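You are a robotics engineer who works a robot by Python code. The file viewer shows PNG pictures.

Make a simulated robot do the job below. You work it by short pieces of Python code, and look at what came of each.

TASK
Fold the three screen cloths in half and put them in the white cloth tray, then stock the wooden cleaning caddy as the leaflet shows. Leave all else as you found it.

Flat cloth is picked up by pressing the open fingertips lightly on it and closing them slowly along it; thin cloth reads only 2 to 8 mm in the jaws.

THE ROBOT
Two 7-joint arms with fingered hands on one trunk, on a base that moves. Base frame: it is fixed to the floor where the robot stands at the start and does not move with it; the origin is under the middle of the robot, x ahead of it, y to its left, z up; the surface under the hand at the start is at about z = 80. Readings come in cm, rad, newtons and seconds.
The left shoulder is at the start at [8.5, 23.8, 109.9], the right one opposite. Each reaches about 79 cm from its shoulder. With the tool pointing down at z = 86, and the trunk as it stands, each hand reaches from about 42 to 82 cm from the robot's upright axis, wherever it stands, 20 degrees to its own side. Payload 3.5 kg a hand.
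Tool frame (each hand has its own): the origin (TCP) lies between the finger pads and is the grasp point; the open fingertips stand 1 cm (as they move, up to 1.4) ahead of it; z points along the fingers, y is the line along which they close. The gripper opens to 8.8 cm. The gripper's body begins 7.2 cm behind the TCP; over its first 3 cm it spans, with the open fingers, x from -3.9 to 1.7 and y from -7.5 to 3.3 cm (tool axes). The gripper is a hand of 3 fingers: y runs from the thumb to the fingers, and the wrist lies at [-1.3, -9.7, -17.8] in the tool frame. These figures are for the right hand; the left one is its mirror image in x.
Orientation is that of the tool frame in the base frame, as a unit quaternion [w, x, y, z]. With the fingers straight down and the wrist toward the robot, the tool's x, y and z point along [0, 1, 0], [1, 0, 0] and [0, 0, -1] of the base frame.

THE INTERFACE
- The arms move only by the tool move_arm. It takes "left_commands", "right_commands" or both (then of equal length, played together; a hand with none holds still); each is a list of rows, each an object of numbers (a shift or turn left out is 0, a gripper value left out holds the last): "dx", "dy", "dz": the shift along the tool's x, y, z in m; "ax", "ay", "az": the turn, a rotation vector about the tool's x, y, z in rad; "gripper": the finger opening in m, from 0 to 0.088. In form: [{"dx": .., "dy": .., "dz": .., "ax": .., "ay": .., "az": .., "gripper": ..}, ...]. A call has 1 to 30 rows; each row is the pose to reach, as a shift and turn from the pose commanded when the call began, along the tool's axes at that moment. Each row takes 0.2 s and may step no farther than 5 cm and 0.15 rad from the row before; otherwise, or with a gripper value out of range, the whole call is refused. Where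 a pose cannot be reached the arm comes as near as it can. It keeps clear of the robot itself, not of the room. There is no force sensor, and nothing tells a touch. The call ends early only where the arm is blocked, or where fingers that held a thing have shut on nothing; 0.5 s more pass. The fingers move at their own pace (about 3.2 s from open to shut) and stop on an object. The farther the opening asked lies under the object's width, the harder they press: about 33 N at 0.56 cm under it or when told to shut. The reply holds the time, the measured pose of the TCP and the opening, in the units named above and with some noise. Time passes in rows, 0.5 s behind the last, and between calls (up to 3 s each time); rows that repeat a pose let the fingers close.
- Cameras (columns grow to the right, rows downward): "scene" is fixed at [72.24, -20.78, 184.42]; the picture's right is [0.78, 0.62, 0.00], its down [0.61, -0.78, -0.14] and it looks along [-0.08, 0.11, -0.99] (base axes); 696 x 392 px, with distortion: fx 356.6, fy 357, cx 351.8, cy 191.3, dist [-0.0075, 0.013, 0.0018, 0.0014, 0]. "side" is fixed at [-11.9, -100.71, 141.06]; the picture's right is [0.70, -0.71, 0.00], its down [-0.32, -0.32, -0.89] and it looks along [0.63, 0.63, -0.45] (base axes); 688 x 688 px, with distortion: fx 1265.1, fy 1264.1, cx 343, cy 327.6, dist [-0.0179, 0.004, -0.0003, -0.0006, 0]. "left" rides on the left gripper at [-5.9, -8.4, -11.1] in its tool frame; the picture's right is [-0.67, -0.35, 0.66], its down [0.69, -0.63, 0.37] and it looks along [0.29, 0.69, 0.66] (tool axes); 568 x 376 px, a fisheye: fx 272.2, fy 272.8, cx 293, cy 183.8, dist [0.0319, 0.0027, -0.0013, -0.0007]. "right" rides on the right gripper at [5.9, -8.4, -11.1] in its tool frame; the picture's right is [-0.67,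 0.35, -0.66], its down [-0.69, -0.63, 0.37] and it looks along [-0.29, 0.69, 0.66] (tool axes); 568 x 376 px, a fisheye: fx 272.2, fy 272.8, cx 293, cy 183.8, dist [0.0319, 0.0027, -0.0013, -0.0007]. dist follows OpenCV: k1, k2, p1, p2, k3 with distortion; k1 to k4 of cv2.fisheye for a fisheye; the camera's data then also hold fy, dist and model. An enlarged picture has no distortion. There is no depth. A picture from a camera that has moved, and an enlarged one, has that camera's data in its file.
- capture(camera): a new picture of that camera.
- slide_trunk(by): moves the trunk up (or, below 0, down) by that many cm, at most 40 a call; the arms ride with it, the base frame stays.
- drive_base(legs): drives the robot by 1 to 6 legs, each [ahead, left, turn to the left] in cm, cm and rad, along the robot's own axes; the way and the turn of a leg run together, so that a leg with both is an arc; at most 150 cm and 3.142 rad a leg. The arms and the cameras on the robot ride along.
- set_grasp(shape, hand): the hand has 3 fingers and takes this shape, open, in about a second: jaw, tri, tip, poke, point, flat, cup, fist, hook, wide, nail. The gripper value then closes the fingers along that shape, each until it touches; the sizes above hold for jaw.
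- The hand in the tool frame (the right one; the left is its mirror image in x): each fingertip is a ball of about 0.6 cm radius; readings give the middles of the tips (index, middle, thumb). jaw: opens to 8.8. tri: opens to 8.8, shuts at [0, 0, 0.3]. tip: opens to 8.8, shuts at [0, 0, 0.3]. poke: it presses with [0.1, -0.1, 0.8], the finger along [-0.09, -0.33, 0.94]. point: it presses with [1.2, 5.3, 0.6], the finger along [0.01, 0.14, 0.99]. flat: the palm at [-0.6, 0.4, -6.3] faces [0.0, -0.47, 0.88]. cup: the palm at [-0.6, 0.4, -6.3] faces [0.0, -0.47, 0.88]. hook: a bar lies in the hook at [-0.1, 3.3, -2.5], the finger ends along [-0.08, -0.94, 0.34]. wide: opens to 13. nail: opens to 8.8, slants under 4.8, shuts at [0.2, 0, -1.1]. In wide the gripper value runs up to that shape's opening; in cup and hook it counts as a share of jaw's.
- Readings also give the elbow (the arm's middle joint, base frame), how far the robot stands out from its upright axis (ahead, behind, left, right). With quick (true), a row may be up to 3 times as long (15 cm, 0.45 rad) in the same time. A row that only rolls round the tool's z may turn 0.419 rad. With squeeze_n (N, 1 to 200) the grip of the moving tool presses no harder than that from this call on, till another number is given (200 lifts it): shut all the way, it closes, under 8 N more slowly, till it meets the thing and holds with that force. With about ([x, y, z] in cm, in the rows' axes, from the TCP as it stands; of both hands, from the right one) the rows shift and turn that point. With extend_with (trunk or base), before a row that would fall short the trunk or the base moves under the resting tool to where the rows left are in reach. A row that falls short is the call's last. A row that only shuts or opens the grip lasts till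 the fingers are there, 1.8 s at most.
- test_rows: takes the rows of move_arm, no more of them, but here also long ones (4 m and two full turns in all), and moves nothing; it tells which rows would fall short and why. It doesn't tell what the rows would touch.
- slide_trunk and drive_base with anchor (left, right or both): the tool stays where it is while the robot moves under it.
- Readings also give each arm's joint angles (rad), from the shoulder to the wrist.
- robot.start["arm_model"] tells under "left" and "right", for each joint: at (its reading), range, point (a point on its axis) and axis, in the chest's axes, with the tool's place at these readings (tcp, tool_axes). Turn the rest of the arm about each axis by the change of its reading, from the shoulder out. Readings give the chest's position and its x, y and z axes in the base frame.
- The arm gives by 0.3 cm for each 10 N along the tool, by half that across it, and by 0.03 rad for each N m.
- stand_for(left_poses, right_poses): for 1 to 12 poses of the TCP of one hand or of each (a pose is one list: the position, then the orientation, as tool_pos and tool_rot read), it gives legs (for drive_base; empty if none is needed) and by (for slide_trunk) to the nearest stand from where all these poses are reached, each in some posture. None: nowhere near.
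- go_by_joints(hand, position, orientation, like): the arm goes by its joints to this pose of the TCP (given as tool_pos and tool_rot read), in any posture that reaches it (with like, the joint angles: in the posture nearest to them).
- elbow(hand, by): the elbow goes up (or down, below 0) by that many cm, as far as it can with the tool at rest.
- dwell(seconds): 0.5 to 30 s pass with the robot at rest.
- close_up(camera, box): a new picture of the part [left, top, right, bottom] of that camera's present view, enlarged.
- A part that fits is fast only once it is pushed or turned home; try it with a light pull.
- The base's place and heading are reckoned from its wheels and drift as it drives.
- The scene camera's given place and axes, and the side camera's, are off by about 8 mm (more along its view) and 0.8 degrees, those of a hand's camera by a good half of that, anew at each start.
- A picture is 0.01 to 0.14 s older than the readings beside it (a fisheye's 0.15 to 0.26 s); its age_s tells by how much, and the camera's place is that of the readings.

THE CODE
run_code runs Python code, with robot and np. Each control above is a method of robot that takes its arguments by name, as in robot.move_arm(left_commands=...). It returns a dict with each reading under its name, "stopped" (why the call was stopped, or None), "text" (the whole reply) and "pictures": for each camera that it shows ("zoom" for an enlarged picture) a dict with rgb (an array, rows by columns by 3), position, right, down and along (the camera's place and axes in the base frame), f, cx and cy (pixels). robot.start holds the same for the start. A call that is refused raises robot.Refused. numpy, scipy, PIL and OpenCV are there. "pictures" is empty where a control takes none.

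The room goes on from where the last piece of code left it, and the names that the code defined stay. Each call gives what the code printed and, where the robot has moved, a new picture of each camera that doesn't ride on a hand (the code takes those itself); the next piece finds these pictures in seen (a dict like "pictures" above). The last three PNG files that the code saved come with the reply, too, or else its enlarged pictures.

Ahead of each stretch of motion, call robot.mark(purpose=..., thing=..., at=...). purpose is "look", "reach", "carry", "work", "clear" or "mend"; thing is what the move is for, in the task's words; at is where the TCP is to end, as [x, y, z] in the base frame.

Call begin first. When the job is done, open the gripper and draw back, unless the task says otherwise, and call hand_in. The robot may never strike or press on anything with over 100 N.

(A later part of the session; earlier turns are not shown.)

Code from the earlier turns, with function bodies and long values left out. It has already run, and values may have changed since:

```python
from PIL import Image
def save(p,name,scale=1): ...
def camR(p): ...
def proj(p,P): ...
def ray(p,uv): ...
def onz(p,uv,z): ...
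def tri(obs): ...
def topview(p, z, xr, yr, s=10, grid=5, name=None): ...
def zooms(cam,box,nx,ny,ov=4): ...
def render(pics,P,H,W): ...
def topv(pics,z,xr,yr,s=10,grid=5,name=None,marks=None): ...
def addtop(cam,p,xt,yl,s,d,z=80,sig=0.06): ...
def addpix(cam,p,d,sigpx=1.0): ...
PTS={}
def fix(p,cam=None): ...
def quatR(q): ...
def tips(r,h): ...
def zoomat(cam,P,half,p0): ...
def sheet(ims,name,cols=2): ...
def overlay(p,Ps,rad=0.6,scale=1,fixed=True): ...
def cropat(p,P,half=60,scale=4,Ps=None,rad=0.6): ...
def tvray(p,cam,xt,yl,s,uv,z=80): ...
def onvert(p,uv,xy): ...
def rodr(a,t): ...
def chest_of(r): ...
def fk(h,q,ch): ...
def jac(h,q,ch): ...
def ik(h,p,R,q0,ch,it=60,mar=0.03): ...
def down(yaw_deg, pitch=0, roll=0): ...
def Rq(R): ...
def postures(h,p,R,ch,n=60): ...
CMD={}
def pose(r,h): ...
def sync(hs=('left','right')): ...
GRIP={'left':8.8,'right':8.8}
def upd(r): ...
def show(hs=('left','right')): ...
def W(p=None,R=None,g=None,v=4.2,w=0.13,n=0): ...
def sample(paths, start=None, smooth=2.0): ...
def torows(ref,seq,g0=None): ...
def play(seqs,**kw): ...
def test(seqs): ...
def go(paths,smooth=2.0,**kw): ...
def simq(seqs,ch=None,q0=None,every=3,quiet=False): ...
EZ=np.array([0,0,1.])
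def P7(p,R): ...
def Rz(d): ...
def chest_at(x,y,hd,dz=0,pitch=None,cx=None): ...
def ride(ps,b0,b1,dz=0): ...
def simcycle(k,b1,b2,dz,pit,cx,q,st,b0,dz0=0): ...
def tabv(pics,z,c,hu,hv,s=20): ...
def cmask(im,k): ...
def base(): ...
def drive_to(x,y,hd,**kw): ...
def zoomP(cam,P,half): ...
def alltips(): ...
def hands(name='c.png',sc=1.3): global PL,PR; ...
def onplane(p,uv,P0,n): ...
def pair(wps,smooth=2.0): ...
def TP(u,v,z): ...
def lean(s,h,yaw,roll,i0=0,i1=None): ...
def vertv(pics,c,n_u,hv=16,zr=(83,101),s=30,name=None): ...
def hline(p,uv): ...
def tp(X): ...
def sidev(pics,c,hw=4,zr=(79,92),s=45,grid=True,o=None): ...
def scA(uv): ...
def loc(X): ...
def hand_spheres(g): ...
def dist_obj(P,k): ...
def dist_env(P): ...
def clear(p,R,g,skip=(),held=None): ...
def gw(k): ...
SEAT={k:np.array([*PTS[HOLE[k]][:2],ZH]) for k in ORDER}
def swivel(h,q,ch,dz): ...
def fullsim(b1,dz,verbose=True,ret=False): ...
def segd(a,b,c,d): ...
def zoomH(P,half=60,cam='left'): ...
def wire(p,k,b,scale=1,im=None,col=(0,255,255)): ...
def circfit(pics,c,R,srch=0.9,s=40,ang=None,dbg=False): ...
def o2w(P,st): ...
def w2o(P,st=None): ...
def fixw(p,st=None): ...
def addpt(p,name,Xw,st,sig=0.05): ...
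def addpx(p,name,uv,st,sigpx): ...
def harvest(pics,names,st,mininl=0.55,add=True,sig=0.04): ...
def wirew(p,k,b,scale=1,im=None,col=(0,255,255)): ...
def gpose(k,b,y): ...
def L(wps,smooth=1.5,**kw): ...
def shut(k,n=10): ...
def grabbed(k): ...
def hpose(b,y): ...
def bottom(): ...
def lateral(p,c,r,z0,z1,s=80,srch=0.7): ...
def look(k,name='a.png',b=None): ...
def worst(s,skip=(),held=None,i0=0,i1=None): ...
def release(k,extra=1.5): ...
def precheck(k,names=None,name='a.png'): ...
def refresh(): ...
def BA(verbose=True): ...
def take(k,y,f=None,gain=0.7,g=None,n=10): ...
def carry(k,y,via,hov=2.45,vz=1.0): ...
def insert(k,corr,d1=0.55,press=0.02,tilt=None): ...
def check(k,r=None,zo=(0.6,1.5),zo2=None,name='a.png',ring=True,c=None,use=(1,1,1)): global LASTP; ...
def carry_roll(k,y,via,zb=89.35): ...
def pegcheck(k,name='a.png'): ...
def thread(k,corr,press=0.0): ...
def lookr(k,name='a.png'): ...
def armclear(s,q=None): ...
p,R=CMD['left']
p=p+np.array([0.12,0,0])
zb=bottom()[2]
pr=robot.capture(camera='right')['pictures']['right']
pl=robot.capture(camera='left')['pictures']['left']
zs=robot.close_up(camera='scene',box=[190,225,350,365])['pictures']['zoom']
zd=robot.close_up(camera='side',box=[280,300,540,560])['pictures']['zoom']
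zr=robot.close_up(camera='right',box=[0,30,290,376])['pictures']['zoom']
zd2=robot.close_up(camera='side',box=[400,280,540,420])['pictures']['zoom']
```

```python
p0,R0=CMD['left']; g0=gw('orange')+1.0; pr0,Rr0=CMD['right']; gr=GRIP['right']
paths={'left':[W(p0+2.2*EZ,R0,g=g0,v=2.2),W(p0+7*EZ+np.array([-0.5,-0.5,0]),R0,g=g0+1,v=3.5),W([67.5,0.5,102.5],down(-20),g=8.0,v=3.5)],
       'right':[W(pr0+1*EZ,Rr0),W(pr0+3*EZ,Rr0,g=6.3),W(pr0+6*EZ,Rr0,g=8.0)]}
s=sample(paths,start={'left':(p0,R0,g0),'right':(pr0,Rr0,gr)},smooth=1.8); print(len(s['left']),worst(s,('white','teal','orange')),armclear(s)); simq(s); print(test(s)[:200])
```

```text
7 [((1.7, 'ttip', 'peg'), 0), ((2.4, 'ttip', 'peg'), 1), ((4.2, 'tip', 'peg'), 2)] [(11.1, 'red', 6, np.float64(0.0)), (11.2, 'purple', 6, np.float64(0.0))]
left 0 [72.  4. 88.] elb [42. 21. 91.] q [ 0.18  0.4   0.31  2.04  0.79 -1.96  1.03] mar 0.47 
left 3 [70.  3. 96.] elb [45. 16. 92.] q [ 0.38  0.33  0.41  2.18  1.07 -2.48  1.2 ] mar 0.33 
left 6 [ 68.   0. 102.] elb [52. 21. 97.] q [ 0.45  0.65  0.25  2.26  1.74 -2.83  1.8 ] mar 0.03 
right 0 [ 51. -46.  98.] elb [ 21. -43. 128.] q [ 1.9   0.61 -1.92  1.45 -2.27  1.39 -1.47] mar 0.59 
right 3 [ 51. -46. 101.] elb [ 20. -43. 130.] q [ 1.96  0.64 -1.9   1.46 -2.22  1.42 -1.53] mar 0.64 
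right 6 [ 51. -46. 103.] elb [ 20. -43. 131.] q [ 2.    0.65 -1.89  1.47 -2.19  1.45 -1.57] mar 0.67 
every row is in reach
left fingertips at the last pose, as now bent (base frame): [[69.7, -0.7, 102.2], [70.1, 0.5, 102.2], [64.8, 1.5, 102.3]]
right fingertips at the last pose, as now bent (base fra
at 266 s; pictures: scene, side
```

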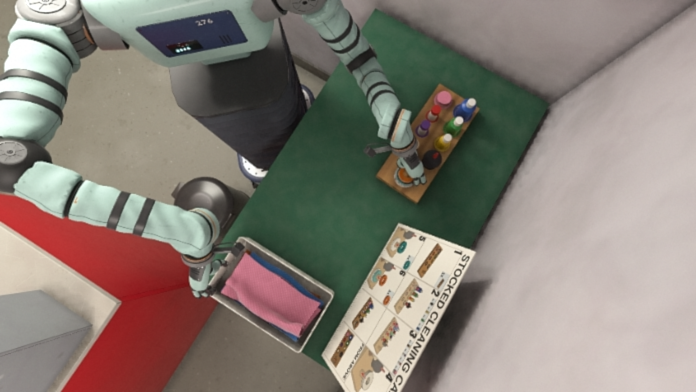

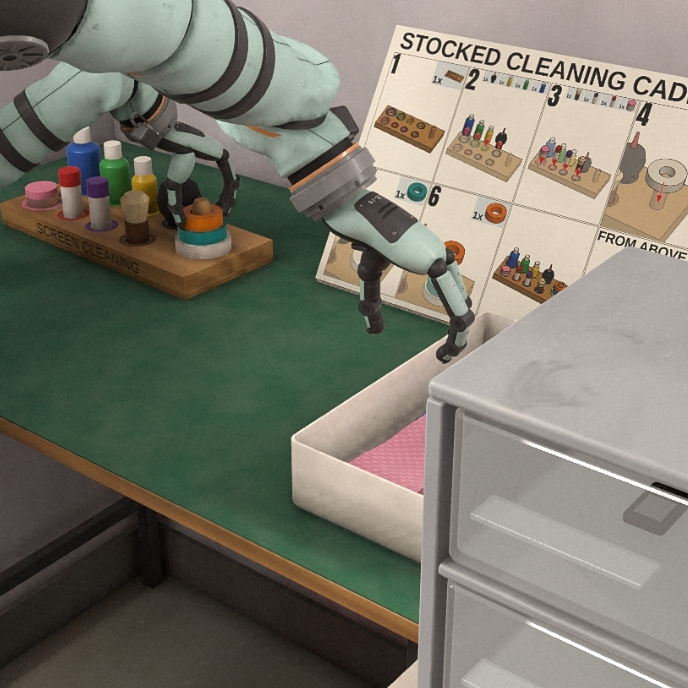

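```python
Rt=[down(-22,a) for a in (20,-20)]; Rt=[R_ for R_ in Rt if R_[0,2]>0][0]; print(Rt[:,2].round(2))
paths={'left':[W(p0+2.2*EZ,R0,g=g0,v=2.2),W(p0+6*EZ+np.array([-0.3,-0.5,0]),R0,g=g0+0.8,v=3.5),W([68.5,-5,102.0],Rt,g=8.0,v=3.5)],
       'right':[W(pr0+1*EZ,Rr0),W(pr0+2.7*EZ,Rr0,g=6.2),W(pr0+6*EZ,Rr0,g=8.0)]}
s=sample(paths,start={'left':(p0,R0,g0),'right':(pr0,Rr0,gr)},smooth=1.8); w=worst(s,('white','teal','orange')); print(len(s['left']),w,armclear(s)); simq(s); t=test(s); print(t[:30])
if t.startswith('every') and w[0][0][0]>1.4:
    robot.mark(purpose='clear',thing='orange roll and the stocked caddy',at=[68.5,-5.0,102.0])
    release('orange',1.0); go(paths,smooth=1.8); show(['left','right'])
    zs=zoomP('scene',np.array([71,17,85.]),58); zd=zoomP('side',np.array([70,17,85.]),135)
    Image.fromarray(zs['rgb']).resize((1392,780),Image.LANCZOS).save('a.png'); Image.fromarray(zd['rgb']).save('b.png')
    sheet([Image.fromarray(np.asarray(robot.start['pictures'][c]['rgb'])) for c in ('scene','side')],'c.png',2)
```

```text
[ 0.32 -0.13 -0.94]
8 [((1.7, 'ttip', 'peg'), 0), ((2.2, 'ttip', 'peg'), 1), ((3.9, 'tip', 'peg'), 2)] [(11.6, 'brush', 0, np.float64(0.7)), (11.8, 'brush', 0, np.float64(0.8))]
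left 0 [72.  4. 88.] elb [42. 22. 91.] q [ 0.18  0.4   0.31  2.04  0.79 -1.96  1.03] mar 0.47 
left 3 [71.  2. 95.] elb [44. 18. 92.] q [ 0.31  0.37  0.33  2.18  0.91 -2.23  1.12] mar 0.33 
left 6 [ 69.  -4. 101.] elb [46. 17. 92.] q [ 0.37  0.38  0.18  2.33  0.79 -2.12  1.09] mar 0.18 
left 7 [ 68.  -5. 102.] elb [46. 16. 92.] q [ 0.38  0.38  0.16  2.34  0.77 -2.11  1.09] mar 0.17 
right 0 [ 51. -46.  98.] elb [ 21. -43. 128.] q [ 1.9   0.61 -1.92  1.45 -2.27  1.39 -1.47] mar 0.59 
right 3 [ 51. -46. 101.] elb [ 20. -43. 130.] q [ 1.95  0.63 -1.9   1.46 -2.23  1.42 -1.52] mar 0.64 
right 6 [ 51. -46. 103.] elb [ 20. -43. 131.] q [ 2.    0.65 -1.9   1.47 -2.2   1.44 -1.56] mar 0.67 
right 7 [ 51. -46. 103.] elb [ 20. -43. 131.] q [ 2.    0.65 -1.89  1.47 -2.19  1.45 -1.57] mar 0.67 
every row is in reach
left fin
released, gap 5.76 None
left [ 68.49  -5.07 102.  ] err [-0.01 -0.07  0.  ] [ 0.2 -0.  -0.1] yaw -22.1 gap 8.03 elb [45.8, 16.3, 92.4] q [0.38, 0.38, 0.16, 2.36, 0.78, -2.12, 1.09]
right [ 51.12 -45.66 103.37] err [0.   0.02 0.06] [ 0.  -0.1 -0. ] yaw -78.1 gap 8.1 elb [19.6, -42.9, 131.6] q [2.01, 0.66, -1.9, 1.49, -2.19, 1.45, -1.56]
t 269.5 base [11.61, 0.04, -0.702] chest [11.67, -0.12, 118.62] pitch -0.102 stopped None
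at 270 s; pictures: scene, side, a.png, b.png, c.png
```

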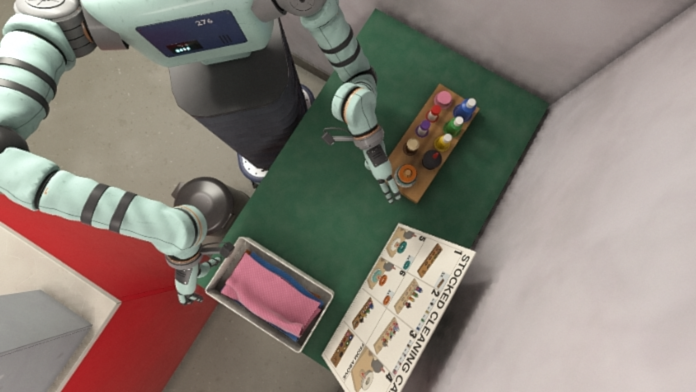

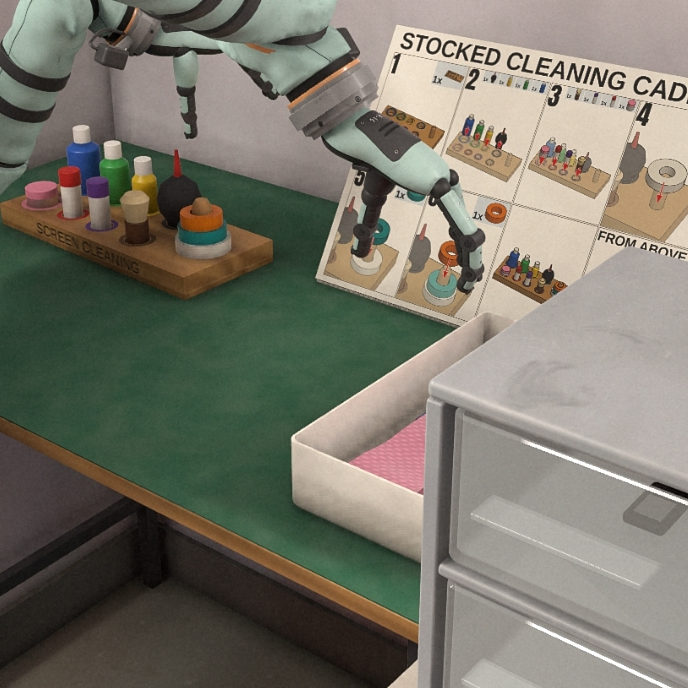

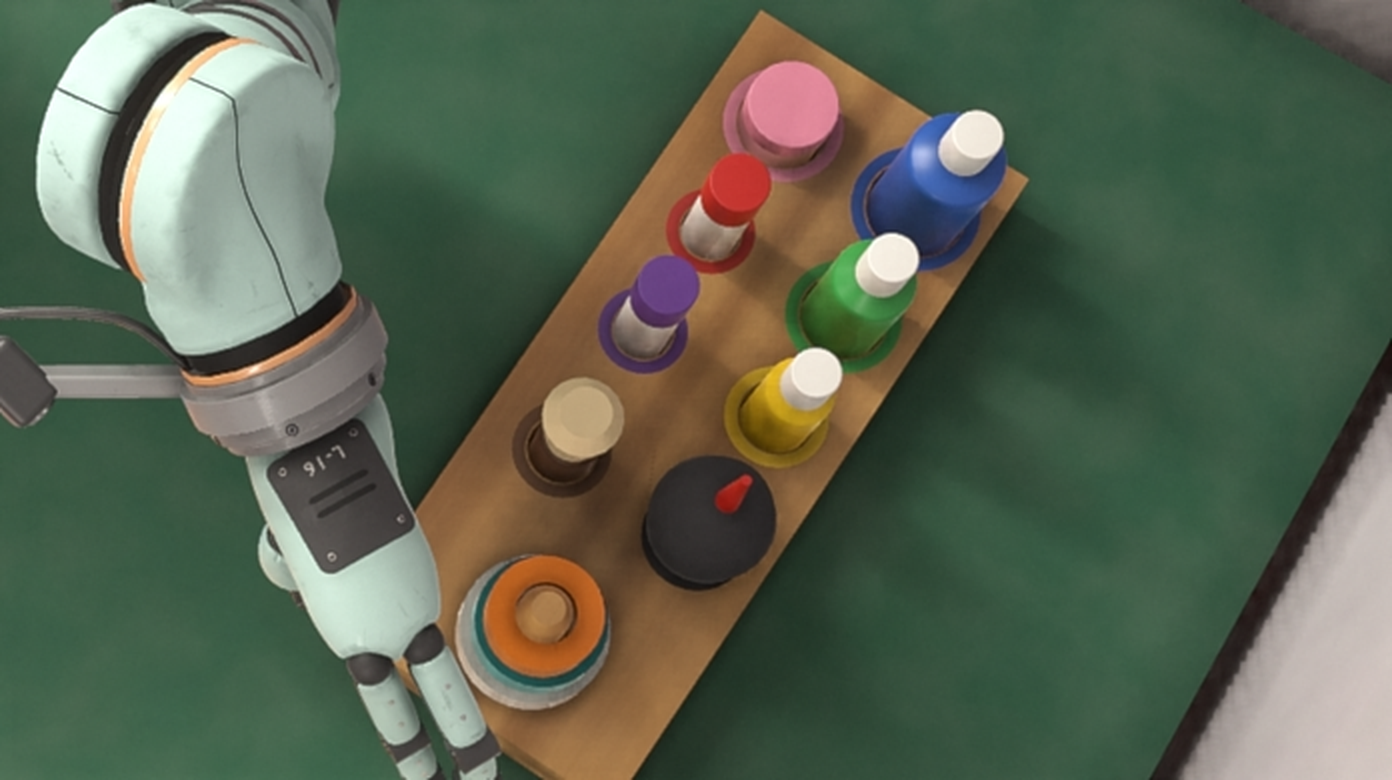

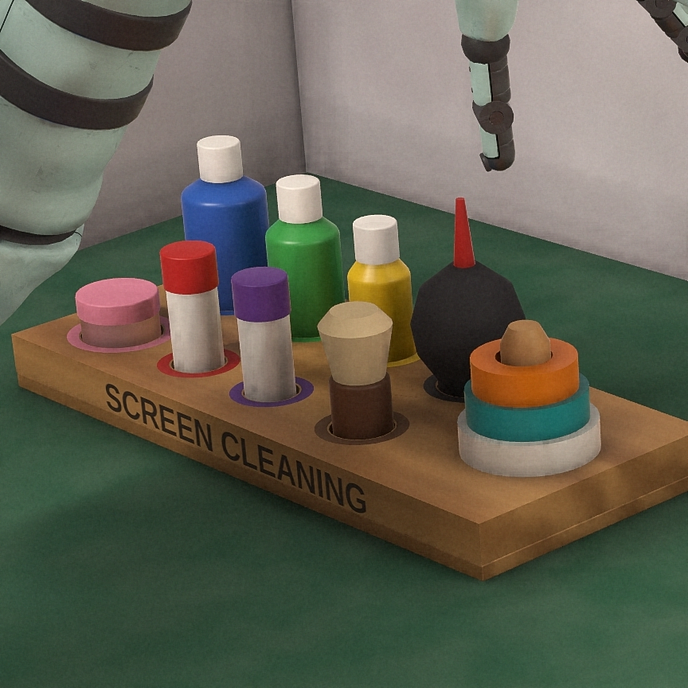

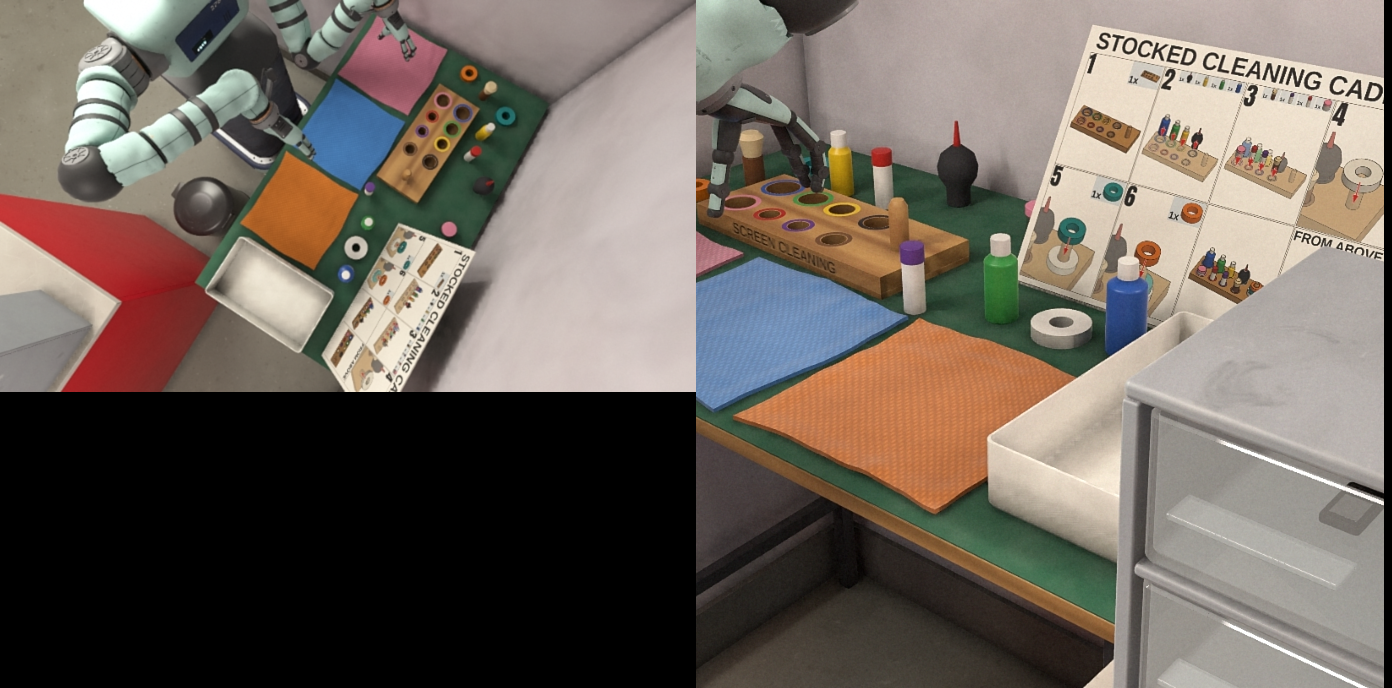

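Request:
hand_in()

```text
Handed in.
```

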